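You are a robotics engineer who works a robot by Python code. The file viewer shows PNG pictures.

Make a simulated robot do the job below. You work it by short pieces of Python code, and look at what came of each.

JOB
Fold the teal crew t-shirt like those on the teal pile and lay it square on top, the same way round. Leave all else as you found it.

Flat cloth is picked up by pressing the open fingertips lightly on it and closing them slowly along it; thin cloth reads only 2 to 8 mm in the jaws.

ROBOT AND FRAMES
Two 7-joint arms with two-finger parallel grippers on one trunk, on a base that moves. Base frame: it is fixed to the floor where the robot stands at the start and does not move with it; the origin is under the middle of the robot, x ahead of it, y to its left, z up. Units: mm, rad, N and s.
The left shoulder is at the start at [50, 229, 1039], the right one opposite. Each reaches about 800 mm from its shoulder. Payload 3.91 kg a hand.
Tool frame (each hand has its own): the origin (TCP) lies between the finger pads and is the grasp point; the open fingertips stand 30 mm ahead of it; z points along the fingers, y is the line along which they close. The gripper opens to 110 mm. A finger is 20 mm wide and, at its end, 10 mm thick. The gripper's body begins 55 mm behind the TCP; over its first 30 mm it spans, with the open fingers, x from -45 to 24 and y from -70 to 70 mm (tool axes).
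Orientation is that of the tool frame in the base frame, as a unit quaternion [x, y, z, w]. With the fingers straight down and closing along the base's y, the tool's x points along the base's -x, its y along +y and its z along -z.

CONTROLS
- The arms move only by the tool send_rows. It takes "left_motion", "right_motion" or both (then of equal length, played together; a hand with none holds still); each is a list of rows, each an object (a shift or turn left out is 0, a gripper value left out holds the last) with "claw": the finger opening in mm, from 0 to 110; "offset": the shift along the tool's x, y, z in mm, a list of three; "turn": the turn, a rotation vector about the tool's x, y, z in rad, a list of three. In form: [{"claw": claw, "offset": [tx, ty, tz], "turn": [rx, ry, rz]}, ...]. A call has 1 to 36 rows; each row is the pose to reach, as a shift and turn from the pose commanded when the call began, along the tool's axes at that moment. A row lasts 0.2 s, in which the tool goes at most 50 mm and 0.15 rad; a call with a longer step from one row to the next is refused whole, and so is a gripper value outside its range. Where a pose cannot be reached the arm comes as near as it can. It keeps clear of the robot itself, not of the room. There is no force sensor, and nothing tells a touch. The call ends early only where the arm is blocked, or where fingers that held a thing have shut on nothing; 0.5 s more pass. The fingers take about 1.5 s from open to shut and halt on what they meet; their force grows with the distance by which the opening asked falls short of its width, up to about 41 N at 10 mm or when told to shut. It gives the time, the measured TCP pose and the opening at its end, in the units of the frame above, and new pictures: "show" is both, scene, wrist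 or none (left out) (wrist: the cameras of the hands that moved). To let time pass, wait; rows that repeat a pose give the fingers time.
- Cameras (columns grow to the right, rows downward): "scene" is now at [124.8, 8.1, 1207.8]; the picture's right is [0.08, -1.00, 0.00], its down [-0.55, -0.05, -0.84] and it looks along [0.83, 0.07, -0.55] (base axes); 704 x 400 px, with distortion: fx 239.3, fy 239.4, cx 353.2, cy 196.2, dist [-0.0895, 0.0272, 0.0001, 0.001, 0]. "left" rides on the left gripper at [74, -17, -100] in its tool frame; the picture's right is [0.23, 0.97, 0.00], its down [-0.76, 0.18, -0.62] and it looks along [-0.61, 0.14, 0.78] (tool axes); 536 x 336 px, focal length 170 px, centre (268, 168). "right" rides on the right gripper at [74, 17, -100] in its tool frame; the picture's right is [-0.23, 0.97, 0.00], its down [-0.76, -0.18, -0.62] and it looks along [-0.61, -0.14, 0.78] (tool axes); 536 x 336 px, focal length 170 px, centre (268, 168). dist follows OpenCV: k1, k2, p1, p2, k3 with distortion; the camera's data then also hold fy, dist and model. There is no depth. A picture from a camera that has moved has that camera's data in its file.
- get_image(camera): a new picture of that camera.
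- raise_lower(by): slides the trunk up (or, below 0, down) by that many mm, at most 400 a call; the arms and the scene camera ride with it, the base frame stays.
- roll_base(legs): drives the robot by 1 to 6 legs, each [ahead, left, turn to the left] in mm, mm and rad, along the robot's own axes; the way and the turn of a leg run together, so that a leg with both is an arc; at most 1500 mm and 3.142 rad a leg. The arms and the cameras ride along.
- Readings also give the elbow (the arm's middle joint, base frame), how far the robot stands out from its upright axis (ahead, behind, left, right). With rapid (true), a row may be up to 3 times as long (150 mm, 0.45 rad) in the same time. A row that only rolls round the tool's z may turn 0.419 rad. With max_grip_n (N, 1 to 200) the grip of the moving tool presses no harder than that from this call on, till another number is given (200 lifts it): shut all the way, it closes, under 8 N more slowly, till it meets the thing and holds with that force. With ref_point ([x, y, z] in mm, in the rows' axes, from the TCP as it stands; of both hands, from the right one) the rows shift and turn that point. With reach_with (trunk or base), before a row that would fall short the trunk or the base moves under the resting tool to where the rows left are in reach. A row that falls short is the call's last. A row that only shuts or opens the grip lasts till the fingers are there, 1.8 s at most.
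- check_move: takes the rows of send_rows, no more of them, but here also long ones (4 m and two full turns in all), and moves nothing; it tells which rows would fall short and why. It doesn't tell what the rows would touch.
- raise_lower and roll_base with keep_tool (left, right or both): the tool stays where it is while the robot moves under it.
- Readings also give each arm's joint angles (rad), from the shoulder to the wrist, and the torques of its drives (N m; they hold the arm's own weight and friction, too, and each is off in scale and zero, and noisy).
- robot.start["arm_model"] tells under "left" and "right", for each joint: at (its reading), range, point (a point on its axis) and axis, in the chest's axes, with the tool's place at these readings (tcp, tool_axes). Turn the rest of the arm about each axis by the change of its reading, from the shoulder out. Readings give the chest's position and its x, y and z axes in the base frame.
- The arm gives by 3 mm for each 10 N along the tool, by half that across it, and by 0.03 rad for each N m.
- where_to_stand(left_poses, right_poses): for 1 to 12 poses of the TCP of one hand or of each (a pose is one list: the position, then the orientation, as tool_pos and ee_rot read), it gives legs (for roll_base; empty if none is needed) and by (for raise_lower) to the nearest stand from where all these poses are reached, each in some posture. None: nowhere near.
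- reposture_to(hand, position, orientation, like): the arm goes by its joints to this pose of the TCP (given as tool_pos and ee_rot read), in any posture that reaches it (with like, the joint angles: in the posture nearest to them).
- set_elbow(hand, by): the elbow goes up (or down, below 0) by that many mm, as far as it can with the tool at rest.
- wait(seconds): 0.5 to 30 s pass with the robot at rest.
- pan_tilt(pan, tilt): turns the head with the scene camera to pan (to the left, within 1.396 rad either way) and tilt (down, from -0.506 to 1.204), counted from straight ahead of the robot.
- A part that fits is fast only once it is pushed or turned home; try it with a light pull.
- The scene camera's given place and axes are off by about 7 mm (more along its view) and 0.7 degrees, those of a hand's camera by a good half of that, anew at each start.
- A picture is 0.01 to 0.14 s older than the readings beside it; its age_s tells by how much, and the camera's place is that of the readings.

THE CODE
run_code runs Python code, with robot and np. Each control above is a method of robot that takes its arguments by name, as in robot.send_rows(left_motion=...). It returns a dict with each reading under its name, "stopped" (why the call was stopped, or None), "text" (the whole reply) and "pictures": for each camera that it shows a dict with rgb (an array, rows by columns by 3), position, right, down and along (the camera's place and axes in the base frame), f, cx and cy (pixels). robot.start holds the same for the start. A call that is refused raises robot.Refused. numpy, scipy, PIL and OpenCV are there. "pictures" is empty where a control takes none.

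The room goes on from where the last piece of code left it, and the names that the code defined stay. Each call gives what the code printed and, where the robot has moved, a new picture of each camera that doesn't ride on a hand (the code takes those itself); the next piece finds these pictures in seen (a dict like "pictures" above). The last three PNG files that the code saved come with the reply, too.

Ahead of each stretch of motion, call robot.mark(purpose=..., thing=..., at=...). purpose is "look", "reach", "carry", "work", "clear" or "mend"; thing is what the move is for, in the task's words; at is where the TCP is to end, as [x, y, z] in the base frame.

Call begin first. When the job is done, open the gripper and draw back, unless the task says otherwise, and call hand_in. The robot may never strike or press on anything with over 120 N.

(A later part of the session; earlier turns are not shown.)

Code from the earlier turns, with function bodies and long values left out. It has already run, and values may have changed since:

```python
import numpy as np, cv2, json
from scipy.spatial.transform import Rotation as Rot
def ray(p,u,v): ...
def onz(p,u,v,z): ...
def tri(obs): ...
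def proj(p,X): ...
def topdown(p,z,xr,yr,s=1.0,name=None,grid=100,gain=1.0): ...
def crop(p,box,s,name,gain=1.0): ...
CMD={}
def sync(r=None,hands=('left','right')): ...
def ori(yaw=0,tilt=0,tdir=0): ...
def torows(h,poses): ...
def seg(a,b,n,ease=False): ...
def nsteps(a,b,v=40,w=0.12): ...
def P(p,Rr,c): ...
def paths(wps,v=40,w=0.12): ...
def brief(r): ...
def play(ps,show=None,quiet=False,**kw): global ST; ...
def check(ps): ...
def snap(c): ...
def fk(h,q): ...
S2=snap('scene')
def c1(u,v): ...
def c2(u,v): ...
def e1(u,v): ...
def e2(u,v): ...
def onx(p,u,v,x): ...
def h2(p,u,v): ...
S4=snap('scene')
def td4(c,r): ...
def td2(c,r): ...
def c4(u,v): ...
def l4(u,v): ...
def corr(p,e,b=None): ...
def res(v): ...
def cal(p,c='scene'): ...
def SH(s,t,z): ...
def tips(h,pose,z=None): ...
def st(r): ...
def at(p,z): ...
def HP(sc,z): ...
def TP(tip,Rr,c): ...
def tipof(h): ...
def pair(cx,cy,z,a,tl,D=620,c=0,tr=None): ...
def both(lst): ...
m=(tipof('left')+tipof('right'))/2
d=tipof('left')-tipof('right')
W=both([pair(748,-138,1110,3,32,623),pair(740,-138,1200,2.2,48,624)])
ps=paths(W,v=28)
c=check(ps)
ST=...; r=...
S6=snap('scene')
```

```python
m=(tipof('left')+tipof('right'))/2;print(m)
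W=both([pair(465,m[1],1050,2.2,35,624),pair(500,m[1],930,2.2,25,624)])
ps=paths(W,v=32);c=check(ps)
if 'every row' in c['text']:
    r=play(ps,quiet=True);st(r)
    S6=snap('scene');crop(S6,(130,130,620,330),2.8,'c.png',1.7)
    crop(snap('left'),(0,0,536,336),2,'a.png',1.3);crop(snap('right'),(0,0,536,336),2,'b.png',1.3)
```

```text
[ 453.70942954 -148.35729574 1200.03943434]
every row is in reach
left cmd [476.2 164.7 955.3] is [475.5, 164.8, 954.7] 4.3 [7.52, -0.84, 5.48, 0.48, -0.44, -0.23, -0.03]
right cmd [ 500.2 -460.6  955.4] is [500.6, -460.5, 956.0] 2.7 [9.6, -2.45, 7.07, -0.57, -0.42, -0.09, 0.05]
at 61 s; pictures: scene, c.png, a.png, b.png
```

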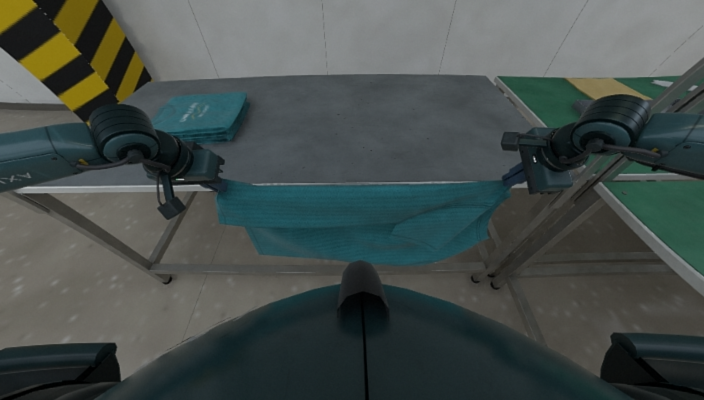

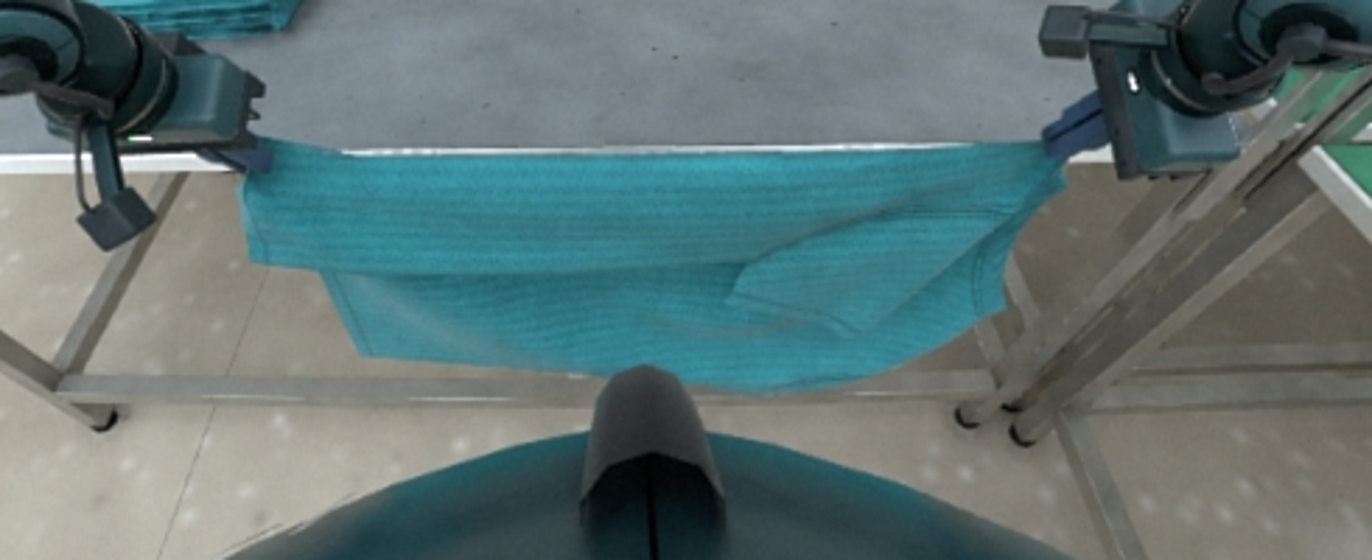

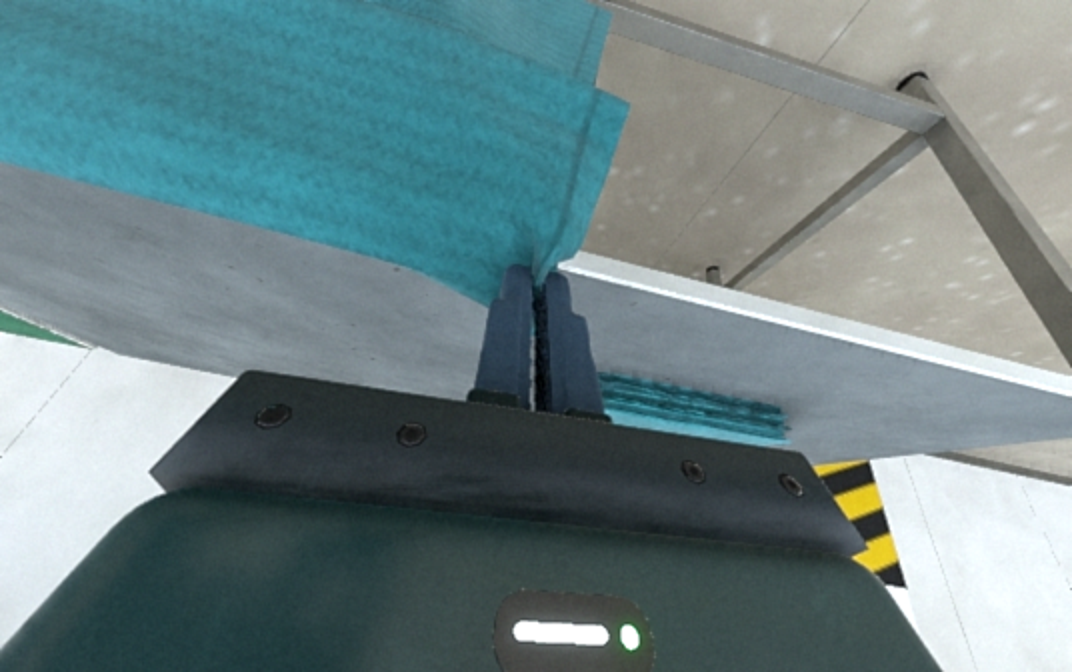

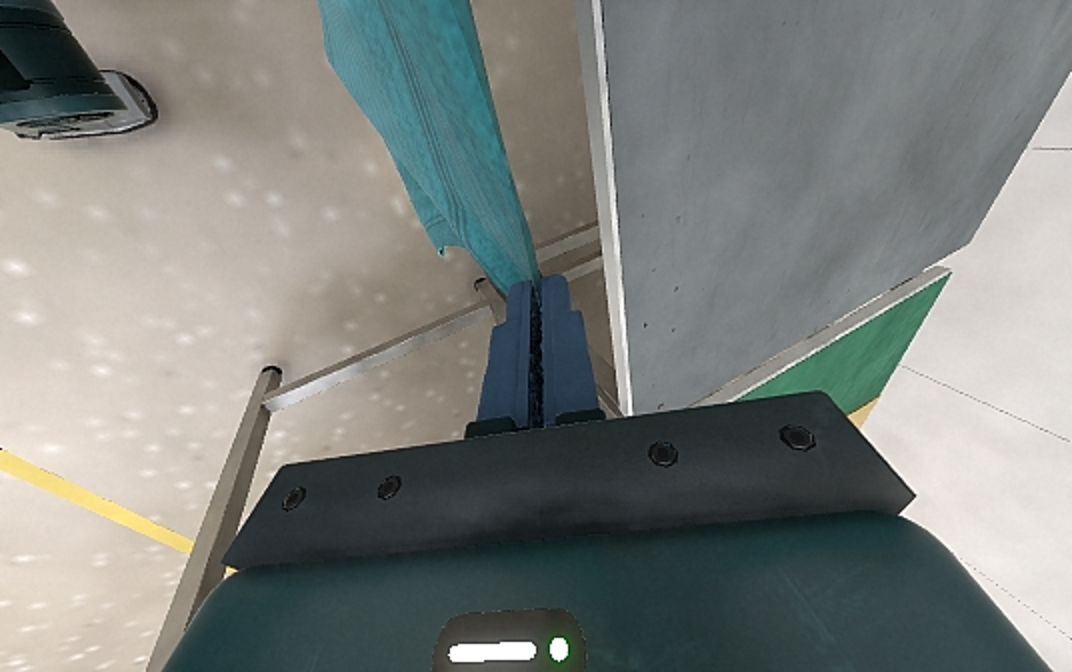

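```python
R6=snap('right');crop(R6,(0,0,134,100),6,'a.png',1.5)
for z in(0,50,100,200,300,450): print(z,onz(cal(R6,'right'),78.5,50,z).round(),onz(cal(R6,'right'),57,52,z).round())
print(ST['robot x, y, heading'])
# pile outline from the left camera, taken while lifting, and the head
topdown(cal(S4),857,(760,1160),(260,700),2.5,'b.png',grid=50,gain=1.6);
topdown(cal(S2),857,(760,1160),(260,700),2.5,'c.png',grid=50,gain=1.6);
```

```text
0 [ 145. -283.    0.] [  78. -275.    0.]
50 [ 161. -287.   50.] [  97. -280.   50.]
100 [ 177. -292.  100.] [ 116. -286.  100.]
200 [ 208. -301.  200.] [ 154. -296.  200.]
300 [ 239. -311.  300.] [ 191. -306.  300.]
450 [ 286. -325.  450.] [ 248. -321.  450.]
[41.4, -139.1, 0.025]
at 62 s; pictures: a.png, b.png, c.png
```

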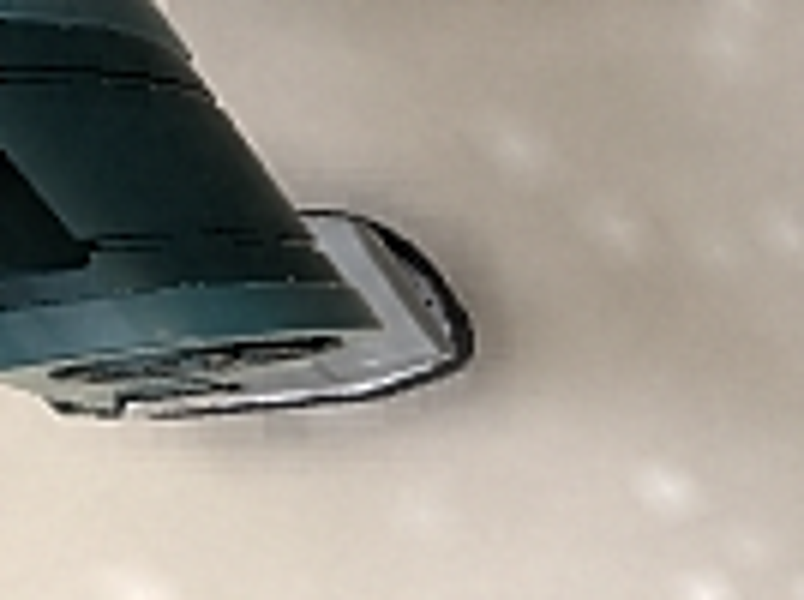

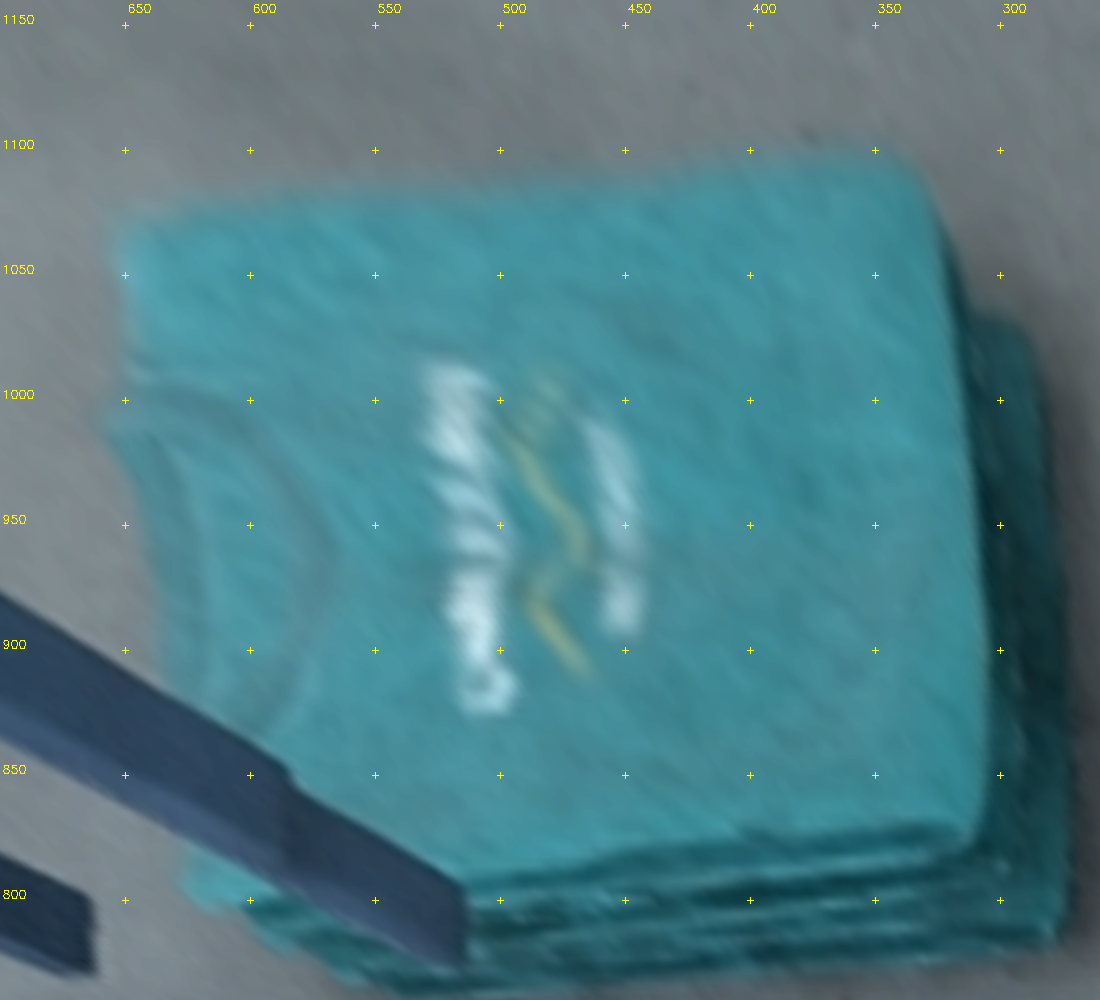

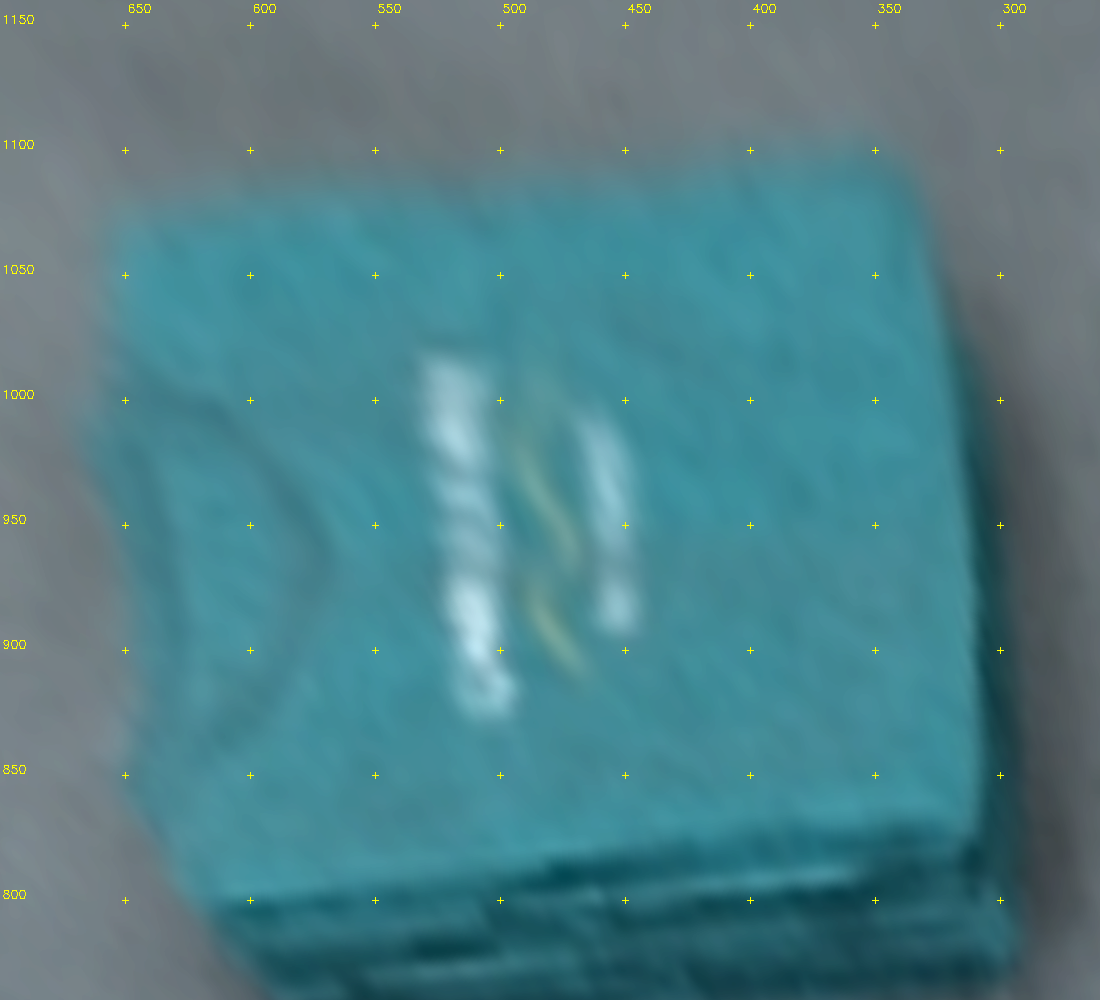

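```python
robot.mark(purpose='work',thing='teal crew t-shirt',at=[1090,165,835])
r=robot.roll_base(legs=[[322,-28,0.045]]);ST=r;sync(r);print(r['stopped'],r['robot x, y, heading'])
r=robot.raise_lower(by=-50);ST=r;sync(r);brief(r)
m=(tipof('left')+tipof('right'))/2;d=tipof('left')-tipof('right');print(m,np.linalg.norm(d),np.degrees(np.arctan2(d[1],d[0]))-90)
W=both([pair(1000,-146,870,4.8,30,624),pair(1100,-146,835,4.8,36,624,tr=42),pair(1132,-146,818,4.8,36,624,tr=44)])
c=check(paths(W,v=25))
crop(snap('left'),(0,0,536,336),2,'a.png',1.3);crop(snap('right'),(0,0,536,336),2,'b.png',1.3)
```

```text
stopped in leg 1: the robot was blocked (the scanner: something stands in the base's way); the commanded pose is now the measured one [328.1, -149.7, 0.071]
stopped None
time_s 70.0
left_tool_pos [743.5, 173.2, 905.1]
left_ee_rot [-0.035, 0.975, -0.021, 0.219]
left_opening 4.3
left_joint angles [1.679, 1.29, -1.745, 2.182, -1.911, 1.183, -2.173]
left_elbow [442.9, 382.8, 1098.9]
right_tool_pos [795.5, -450.6, 906.0]
right_ee_rot [0.662, 0.718, 0.158, 0.149]
right_opening 2.7
right_joint angles [1.813, 1.346, -1.887, 2.115, -1.888, 1.168, -0.738]
right_elbow [498.9, -663.9, 1106.0]
robot x, y, heading [328.1, -149.7, 0.071]
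chest position [325.8, -147.9, 1091.3]
stands out [480.0, 300.0, 580.0, 590.0]
[ 781.41643045 -138.64440807  880.22430357] 624.4108166845501 4.762475658778115
left hand would fall short: row 15, 16 (row 15: joint 7 at its end (1 is at the shoulder); short by 7.0 mm and 0.0 rad; no clear posture reaches the last pose from here; it does with the base 100.0 mm ahead and 0.0 to the left; with reach_with the robot looks for a place from which the rows are in reach)
right hand would fall short: row 15, 16 (row 15: the arm is stretched; short by 9.0 mm and 0.0 rad; no clear posture reaches the last pose from here; it does with the base 100.0 mm ahead and 0.0 to the left; with reach_with the robot looks for a place from which the rows are in reach)
at 71 s; pictures: scene, a.png, b.png
```

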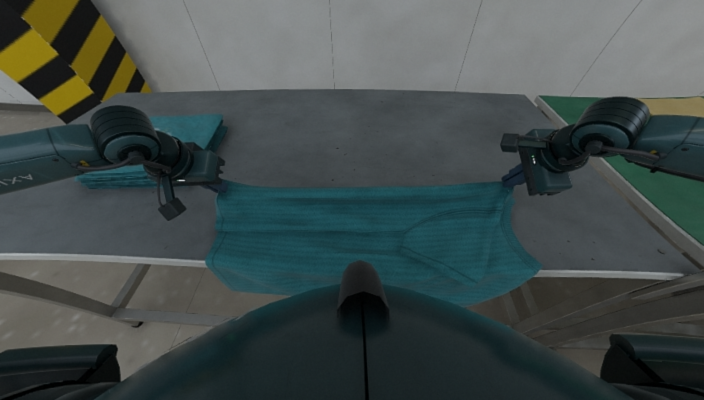

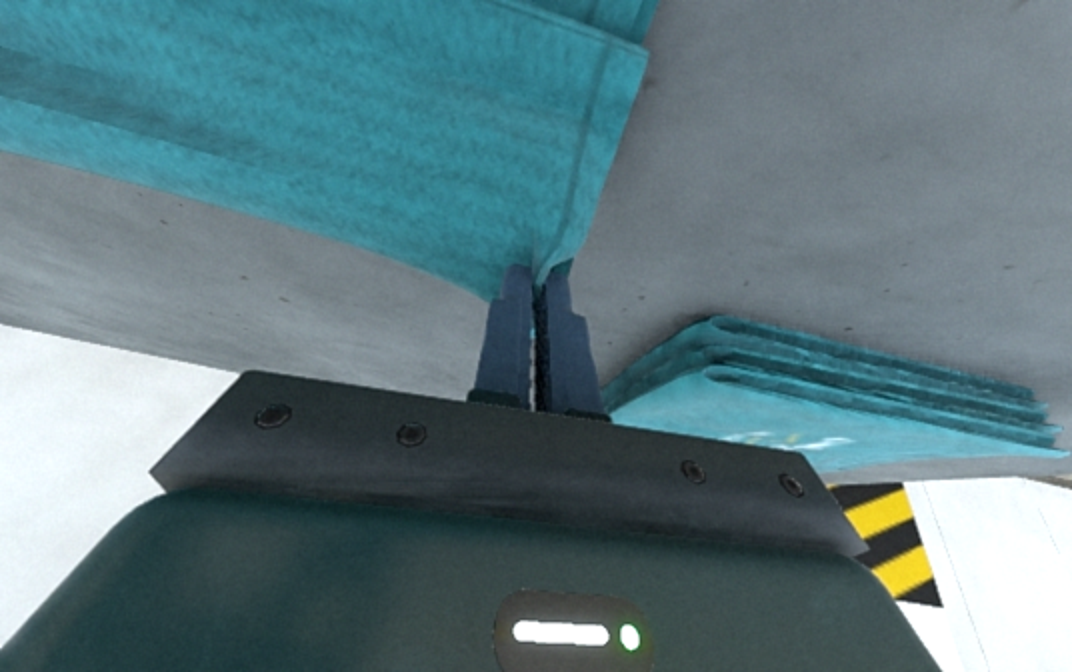

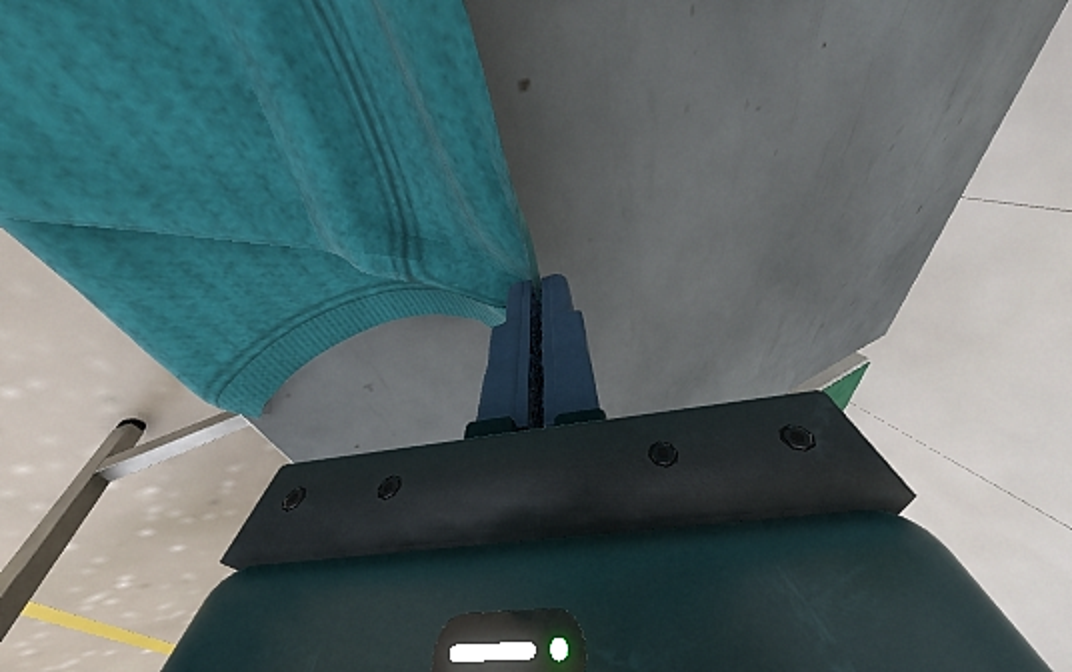

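```python
def pair2(cx,cy,z,a,tl,tr,yl_=0,D=624,c=0,zr=None):
    u=np.array([-np.sin(np.radians(a)),np.cos(np.radians(a)),0]);m=np.array([cx,cy,z],float)
    Rl=Rot.from_rotvec(np.radians(tl)*-u)*ori(a,3.5,a-90)*Rot.from_euler('z',-yl_,degrees=True)
    mr=m-u*D/2
    if zr is not None: mr[2]=zr
    return TP(m+u*D/2,Rl,c),TP(mr,ori(a-90,tr,a),c)
for X,tl,tr,yl_ in[(1105,36,43,8),(1115,38,46,10),(1122,40,48,10),(1130,42,50,12)]:
    W=both([pair2(980,-144,872,4.5,30,32,4),pair2(X-25,-146,838,4.2,tl,tr,yl_),pair2(X,-146,820,4.2,tl,tr,yl_)])
    print(X,tl,tr);c=check(paths(W,v=25))
```

```text
1105 36 43
every row is in reach
1115 38 46
every row is in reach
1122 40 48
every row is in reach
1130 42 50
left hand would fall short: row 16 (row 16: joint 7 at its end (1 is at the shoulder); short by 6.0 mm and 0.0 rad; the last pose is in reach with the trunk moved by -50.0 mm; with reach_with the robot looks for a place from which the rows are in reach)
right hand would fall short: row 16 (row 16: the arm is stretched; short by 6.0 mm and 0.0 rad; the last pose is in reach with the trunk moved by -50.0 mm; with reach_with the robot looks for a place from which the rows are in reach)
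at 71 s; pictures: scene
```

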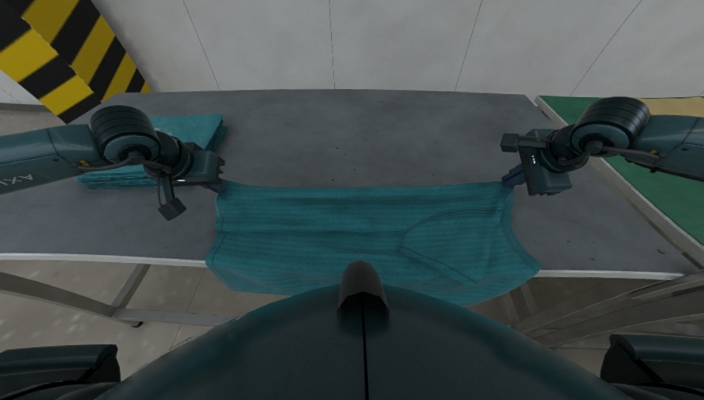

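```python
W=both([pair2(980,-144,872,4.5,30,32,4),pair2(1088,-146,838,4.2,38,45,10),pair2(1113,-146,822,4.2,38,45,10)])
r=play(paths(W,v=22),quiet=True,show='wrist');st(r)
crop(r['pictures']['left'],(0,0,536,336),2,'a.png',1.3);crop(r['pictures']['right'],(0,0,536,336),2,'b.png',1.3)
S7=snap('scene');topdown(cal(S7),808,(560,1250),(-620,420),1.3,'td.png',gain=1.6);
```

```text
left cmd [1072.9  165.6  844. ] is [1072.7, 165.4, 844.1] 4.3 [17.01, 0.7, 0.92, 0.18, -0.15, -0.76, 0.03]
right cmd [1116.1 -458.6  841.8] is [1115.4, -458.2, 841.2] 2.7 [19.31, 2.34, 2.6, -0.55, -0.04, -0.48, 0.05]
at 75 s; pictures: scene, a.png, b.png, td.png
```

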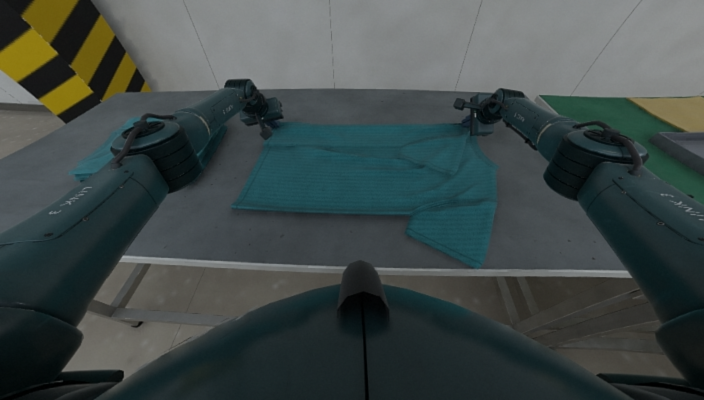

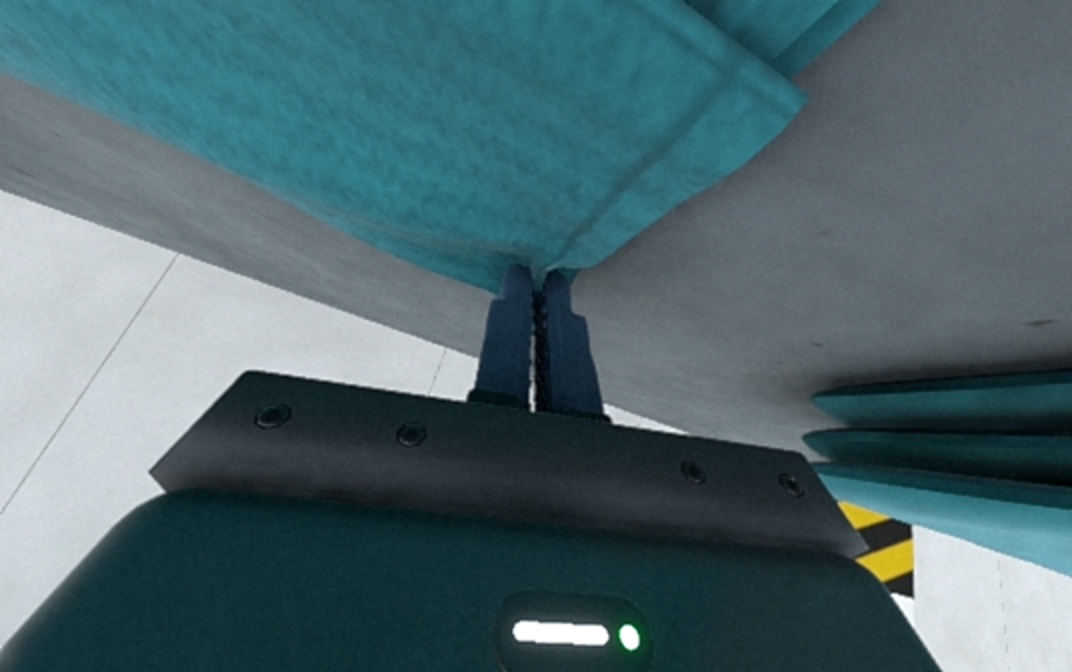

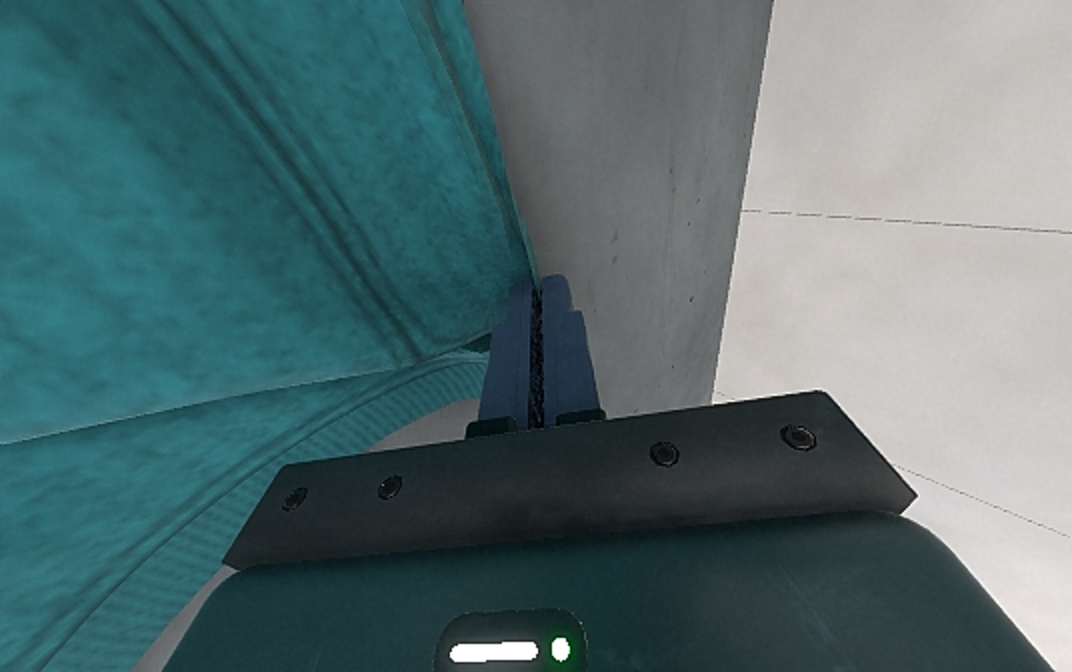

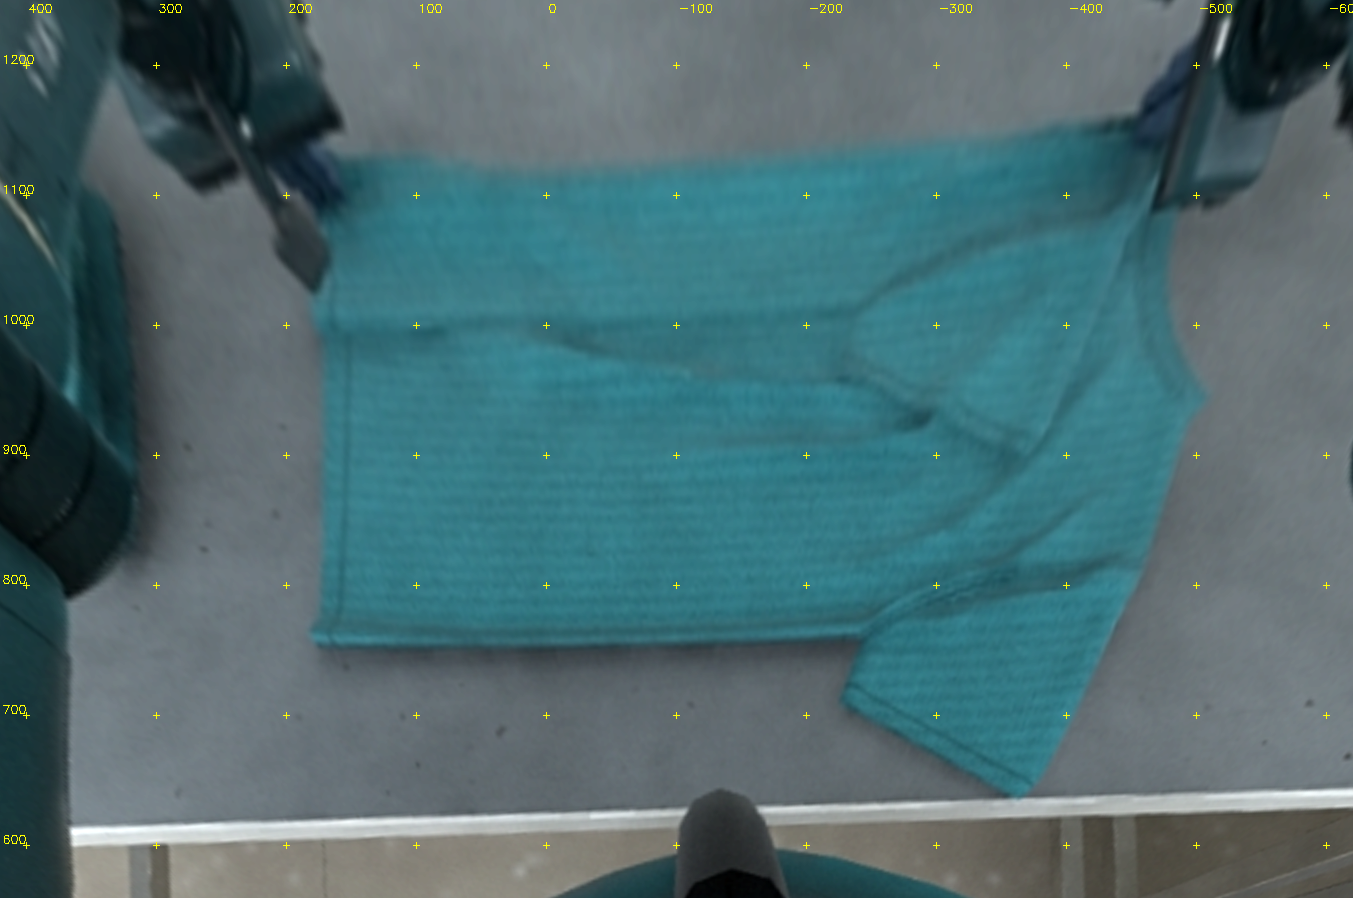

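```python
robot.mark(purpose='clear',thing='teal crew t-shirt',at=[1060,170,890])
a1,b1=pair2(1114,-146,820,4.2,38,45,10,c=14,zr=824)
a2,b2=pair2(1116,-146,821,4.2,38,46,10,c=28,zr=829)
a3,b3=pair2(1119,-146,848,4.2,38,46,10,c=34,zr=852)
r=play({'left':[a1,a2,a2,a3],'right':[b1,b2,b2,b3]},quiet=True);st(r)
robot.mark(purpose='reach',thing='teal crew t-shirt',at=[760,158,836])
W={'left':[TP([1060,170,885],ori(22,30,4),40),TP([762,158,865],ori(92),44)],'right':[TP([1090,-450,885],ori(-86,38,4),40),TP([662,-331,865],ori(-75),44)]}
ps=paths(W,v=40,w=0.13);c=check(ps)
if 'every row' in c['text']:
    r=play(ps,quiet=True,show='wrist');st(r)
    L9,R9=r['pictures']['left'],r['pictures']['right']
    crop(L9,(0,0,536,336),2,'a.png',1.3);crop(R9,(0,0,536,336),2,'b.png',1.3)
    S8=snap('scene');topdown(cal(S8),808,(560,1250),(-620,420),1.3,'td.png',gain=1.6);
```

```text
left cmd [1078.9  165.6  870. ] is [1078.2, 165.6, 871.1] 33.9 [16.86, 0.26, 0.74, 1.26, -0.04, -0.65, 0.06]
right cmd [1121.8 -458.6  871.5] is [1122.0, -458.8, 869.3] 34.3 [19.49, -0.06, 2.96, -0.01, 0.17, -0.63, 0.11]
every row is in reach
left cmd [762. 158. 893.] is [763.0, 157.9, 893.5] 42.5 [10.35, -1.16, 5.39, 0.16, 0.11, -0.06, -0.02]
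right cmd [ 662. -331.  893.] is [661.2, -331.5, 892.0] 43.3 [9.97, -1.03, 6.23, 0.12, 0.14, 0.05, 0.05]
at 80 s; pictures: scene, a.png, b.png, td.png
```

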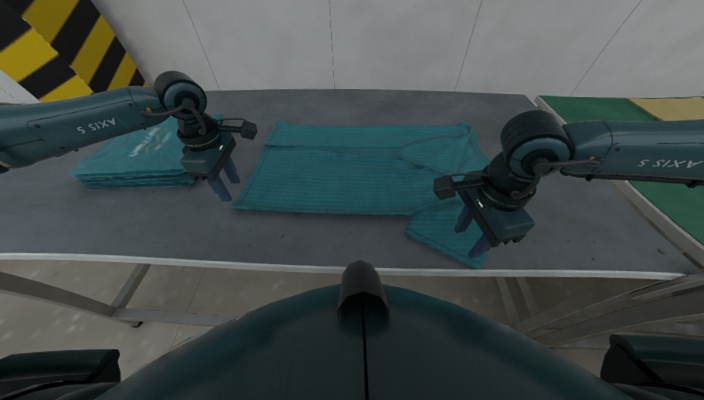

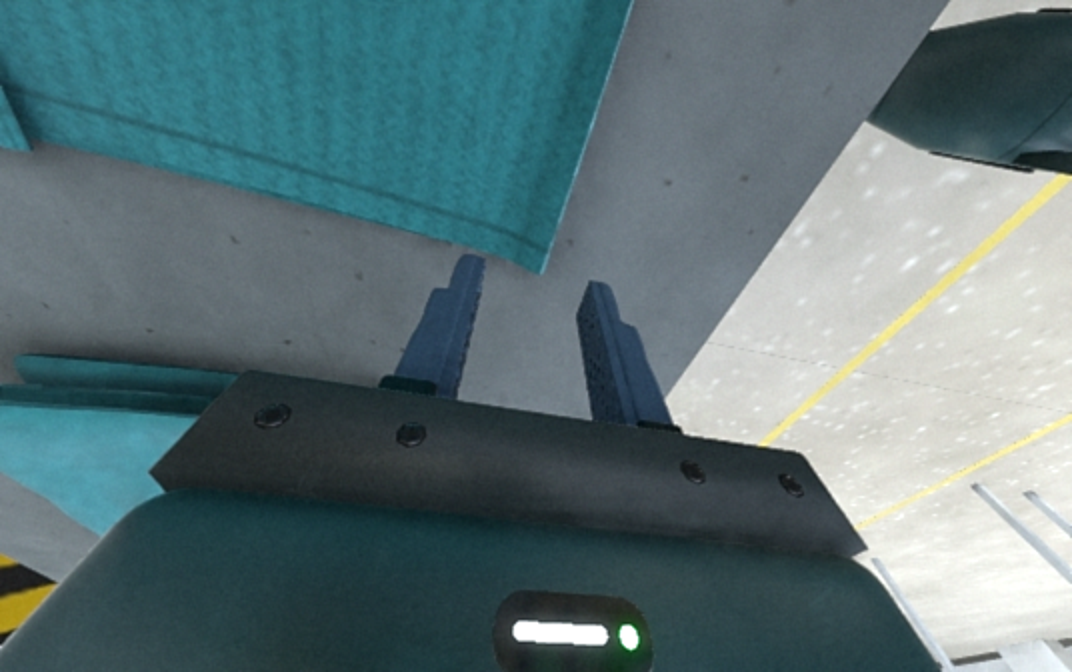

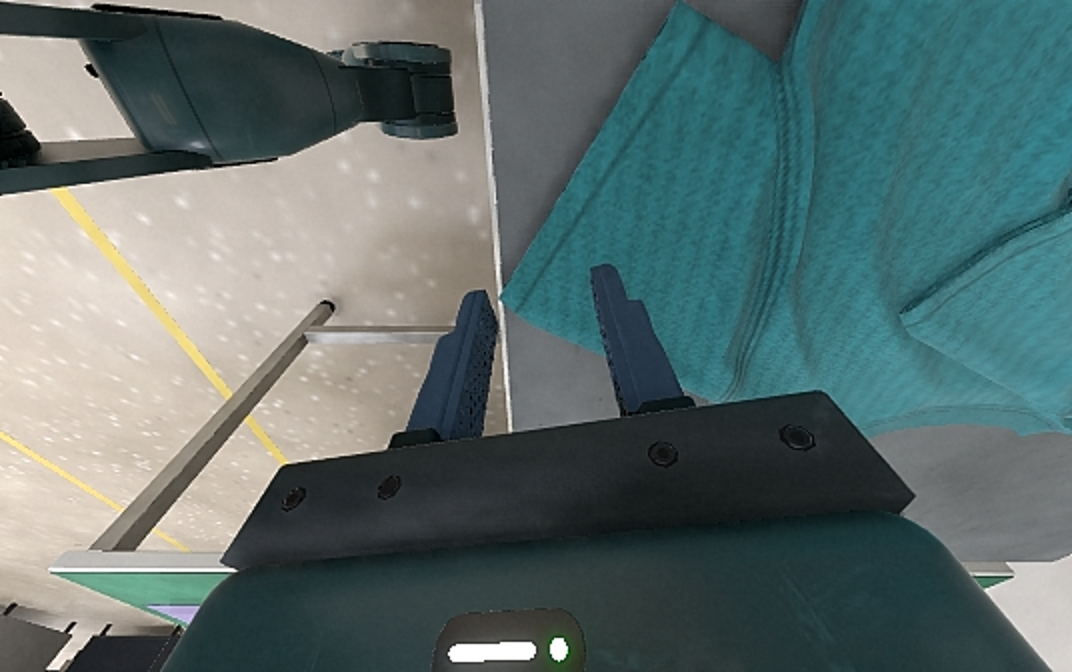

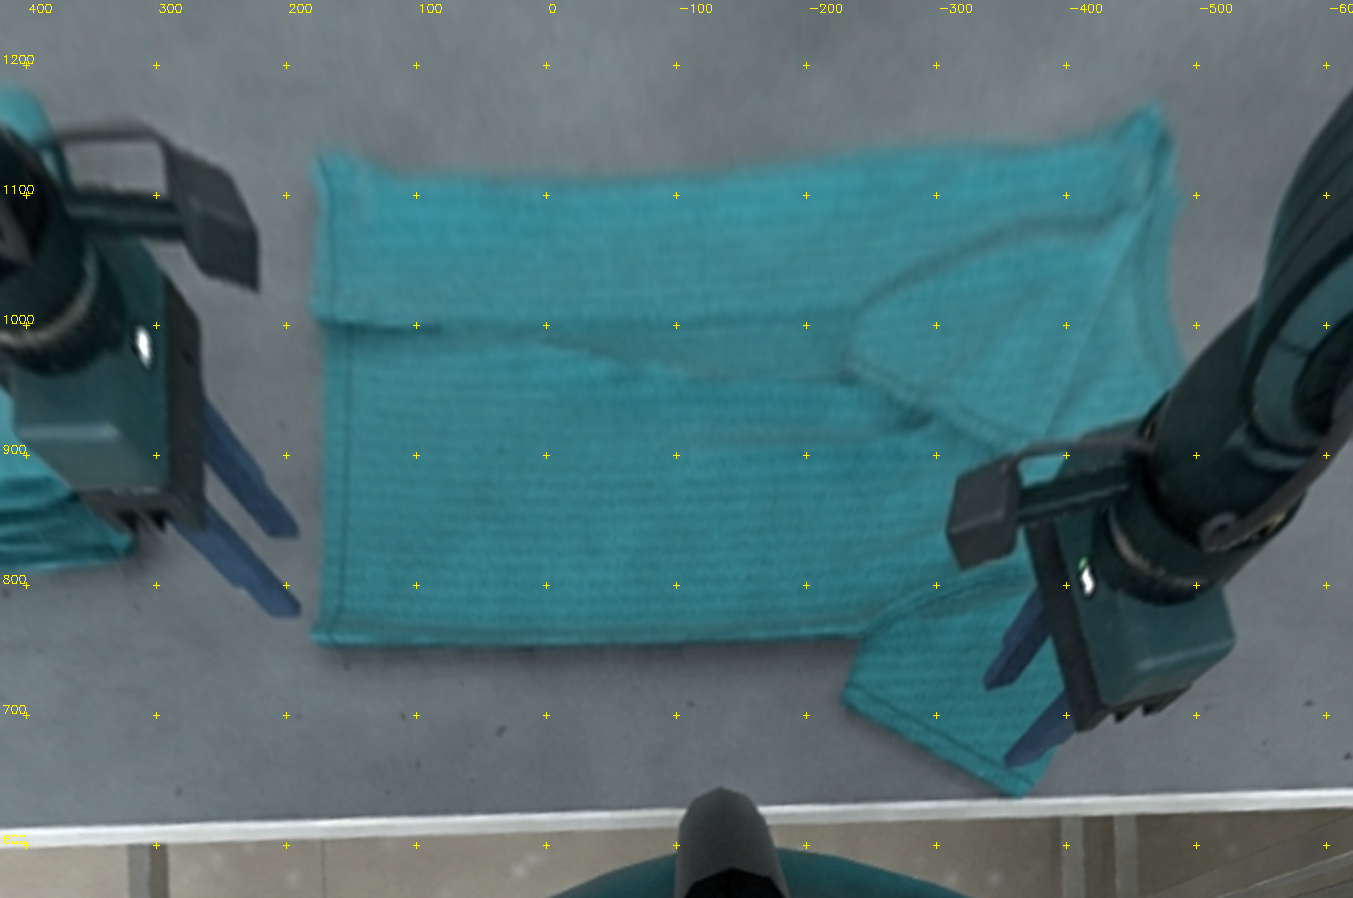

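```python
L9c,R9c,S8c=cal(L9,'left'),cal(R9,'right'),cal(S8)
topdown(L9c,807,(700,1150),(0,300),2.5,'a.png',grid=50,gain=1.3)
topdown(R9c,807,(600,1150),(-520,-180),2.2,'b.png',grid=50,gain=1.3)
crop(S8,(220,105,500,230),5,'c.png',1.8)
```

```text
at 80 s; pictures: a.png, b.png, c.png
```

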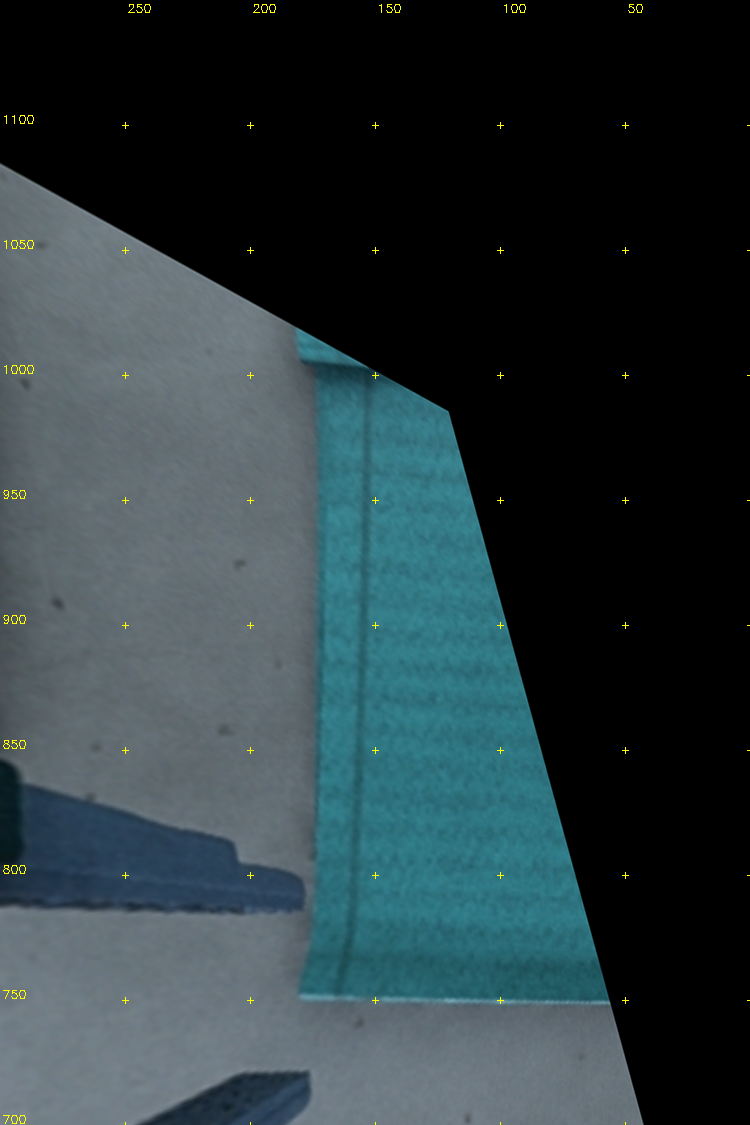

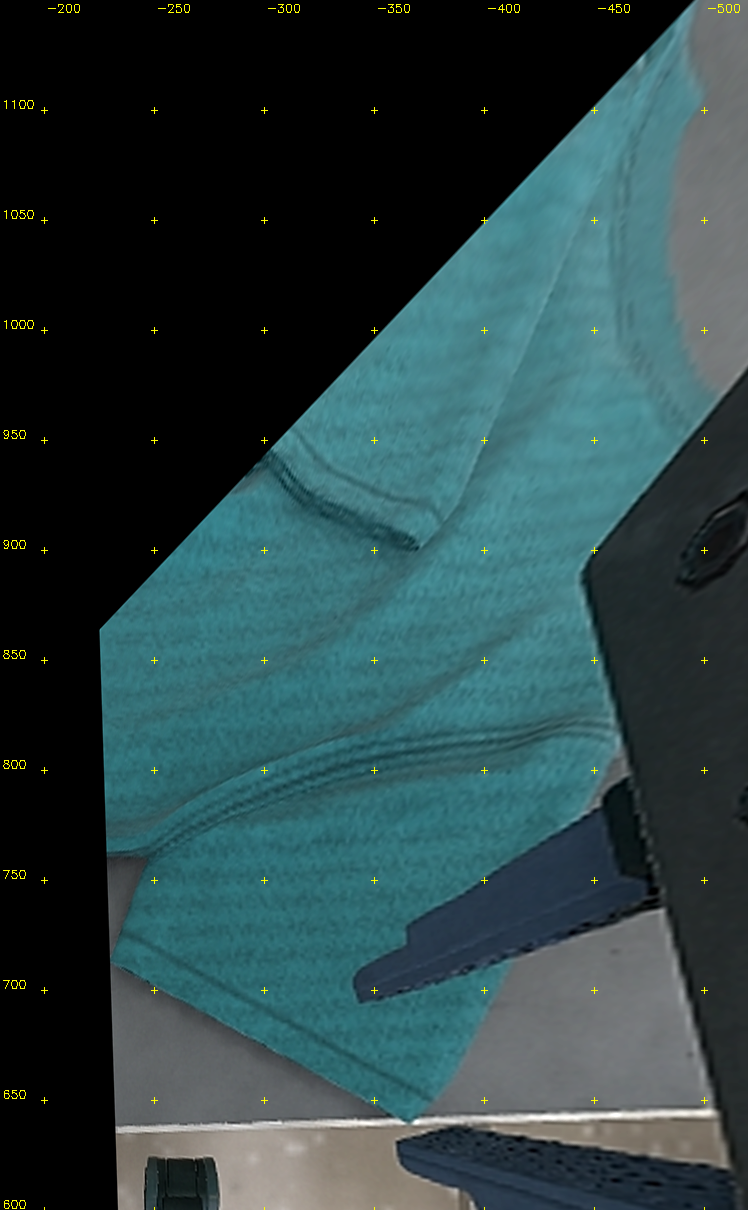

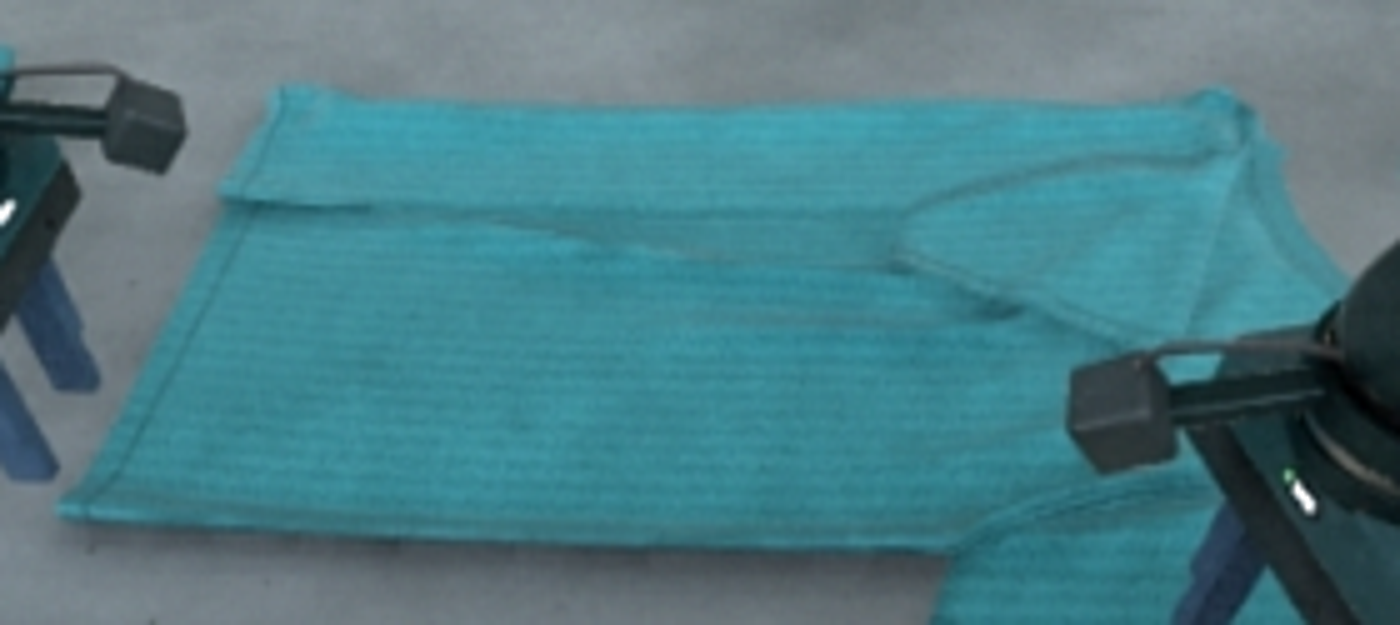

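```python
print(tri([(L9c,270.3,136.8),(S8c,231.5,207)]),tri([(R9c,249.3,148.8),(S8c,481,268.5)]))
def straddle(e,azi,yaw,z,c,c0=42,off=8,k=0.42,tilt=3.5,Rr=None):
    u=np.array([np.cos(np.radians(azi)),np.sin(np.radians(azi)),0])
    sc=off+(c0-max(c,8))*k
    return P(at(np.array([e[0],e[1],0.])+u*sc,z),Rr if Rr is not None else ori(yaw,tilt,azi),c)
eL,eR=(750,157),(663,-324)
fL=lambda z,c: straddle(eL,1,91,z,c)
fR=lambda z,c: straddle(eR,17,-73,z,c,off=9)
W={'left':[fL(850,42),fL(838,42)],'right':[fR(850,42),fR(838,42)]}
ps=paths(W,v=22)
ps['left']+=[fL(832.5,42)];ps['right']+=[fR(832.5,42)]
r=play(ps,quiet=True,show='wrist');st(r)
crop(r['pictures']['left'],(170,60,370,210),5,'a.png',1.4);crop(r['pictures']['right'],(170,60,370,210),5,'b.png',1.4)
```

```text
(array([752.91205239, 174.7642785 , 814.72515001]), [1.6, 1.6]) (array([ 639.56377618, -372.58436047,  801.28710887]), [2.6, 2.6])
left cmd [758.  157.1 832.5] is [758.6, 157.6, 835.3] 42.5 [8.55, -0.91, 3.49, 1.04, 0.12, -0.19, 0.03]
right cmd [ 671.6 -321.4  832.5] is [669.6, -321.8, 835.3] 39.8 [7.93, -0.96, 3.93, -0.7, -0.63, -0.48, -0.03]
at 82 s; pictures: scene, a.png, b.png
```

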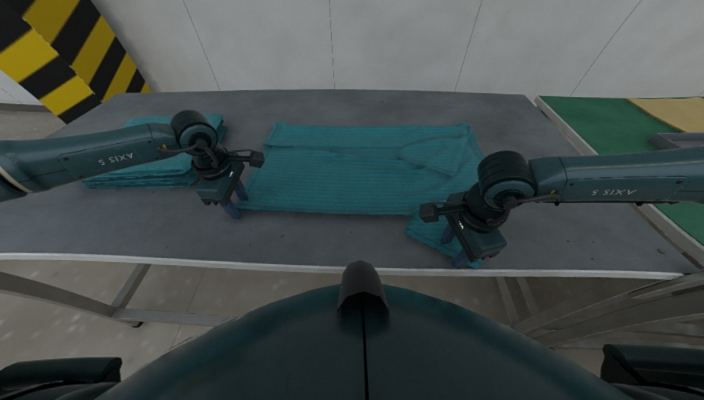

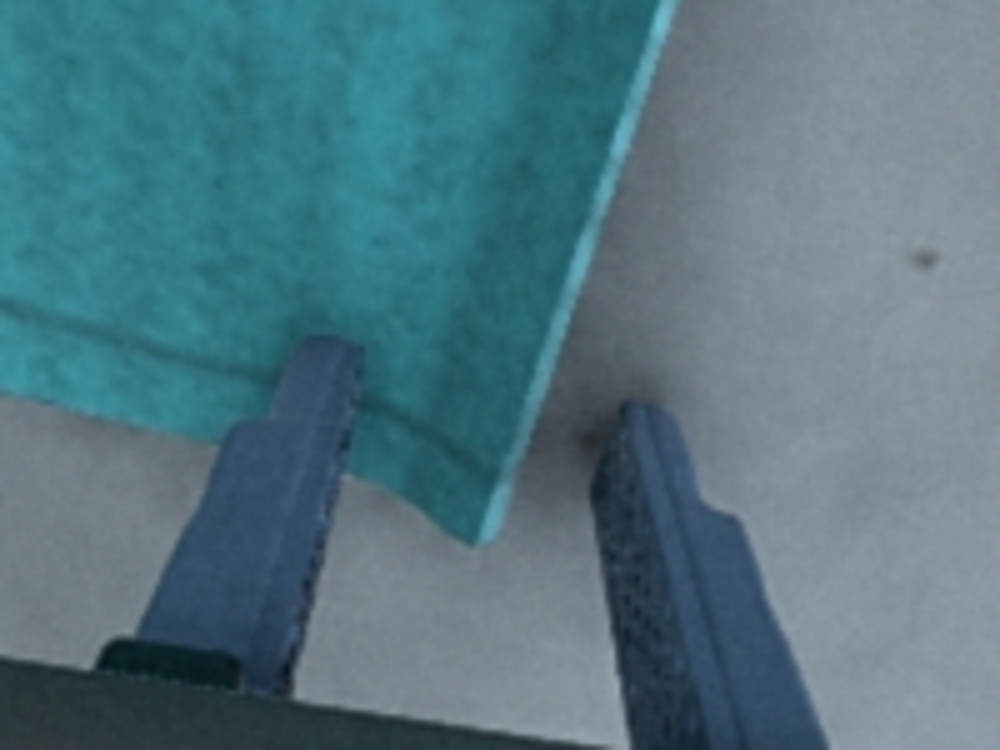

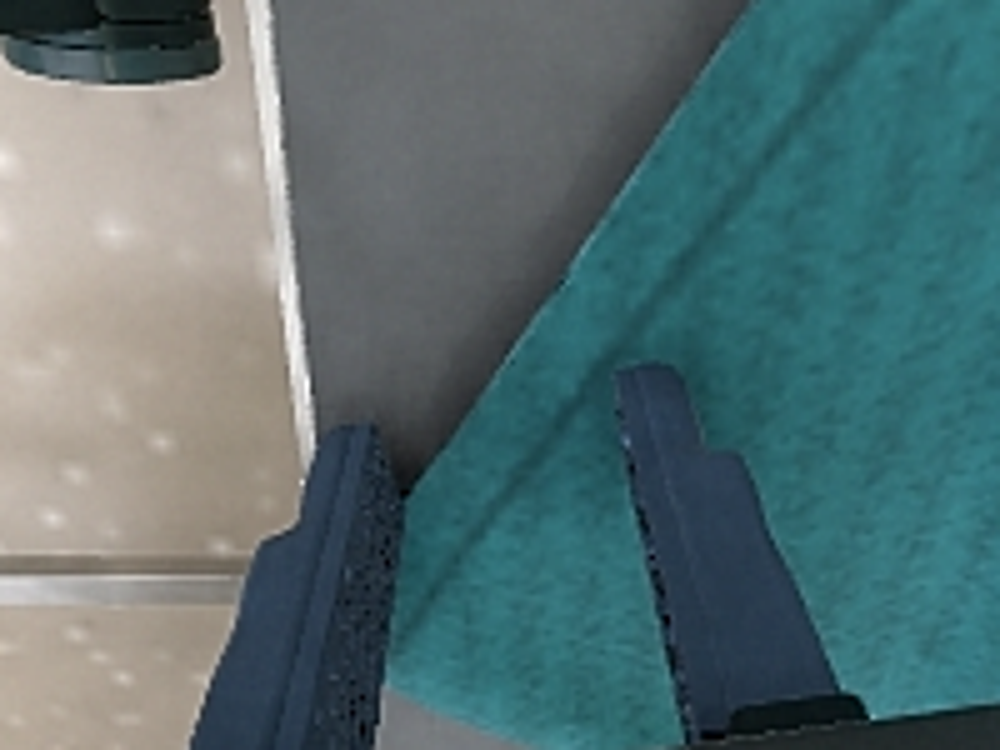

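```python
robot.mark(purpose='work',thing='teal crew t-shirt',at=[888,164,845])
cl=[37,33,29,25,21,17,13,8,0,0]
r=play({'left':[fL(833,c) for c in cl],'right':[fR(833,c) for c in cl]},quiet=True,show='wrist');st(r)
crop(r['pictures']['left'],(170,60,370,210),5,'a.png',1.4);crop(r['pictures']['right'],(170,60,370,210),5,'b.png',1.4)
print(tipof('left'),tipof('right'))
```

```text
left cmd [772.3 157.4 833. ] is [773.1, 157.2, 835.5] 2.3 [8.61, -0.35, 4.04, 0.51, -0.21, -0.5, 0.04]
right cmd [ 685.3 -317.2  833. ] is [684.0, -317.1, 834.5] 2.0 [8.64, -0.07, 4.52, -0.24, -0.42, -0.21, 0.09]
[773.98570541 157.41867205 805.05222564] [ 686.89744296 -316.69381848  805.05222564]
at 85 s; pictures: scene, a.png, b.png
```

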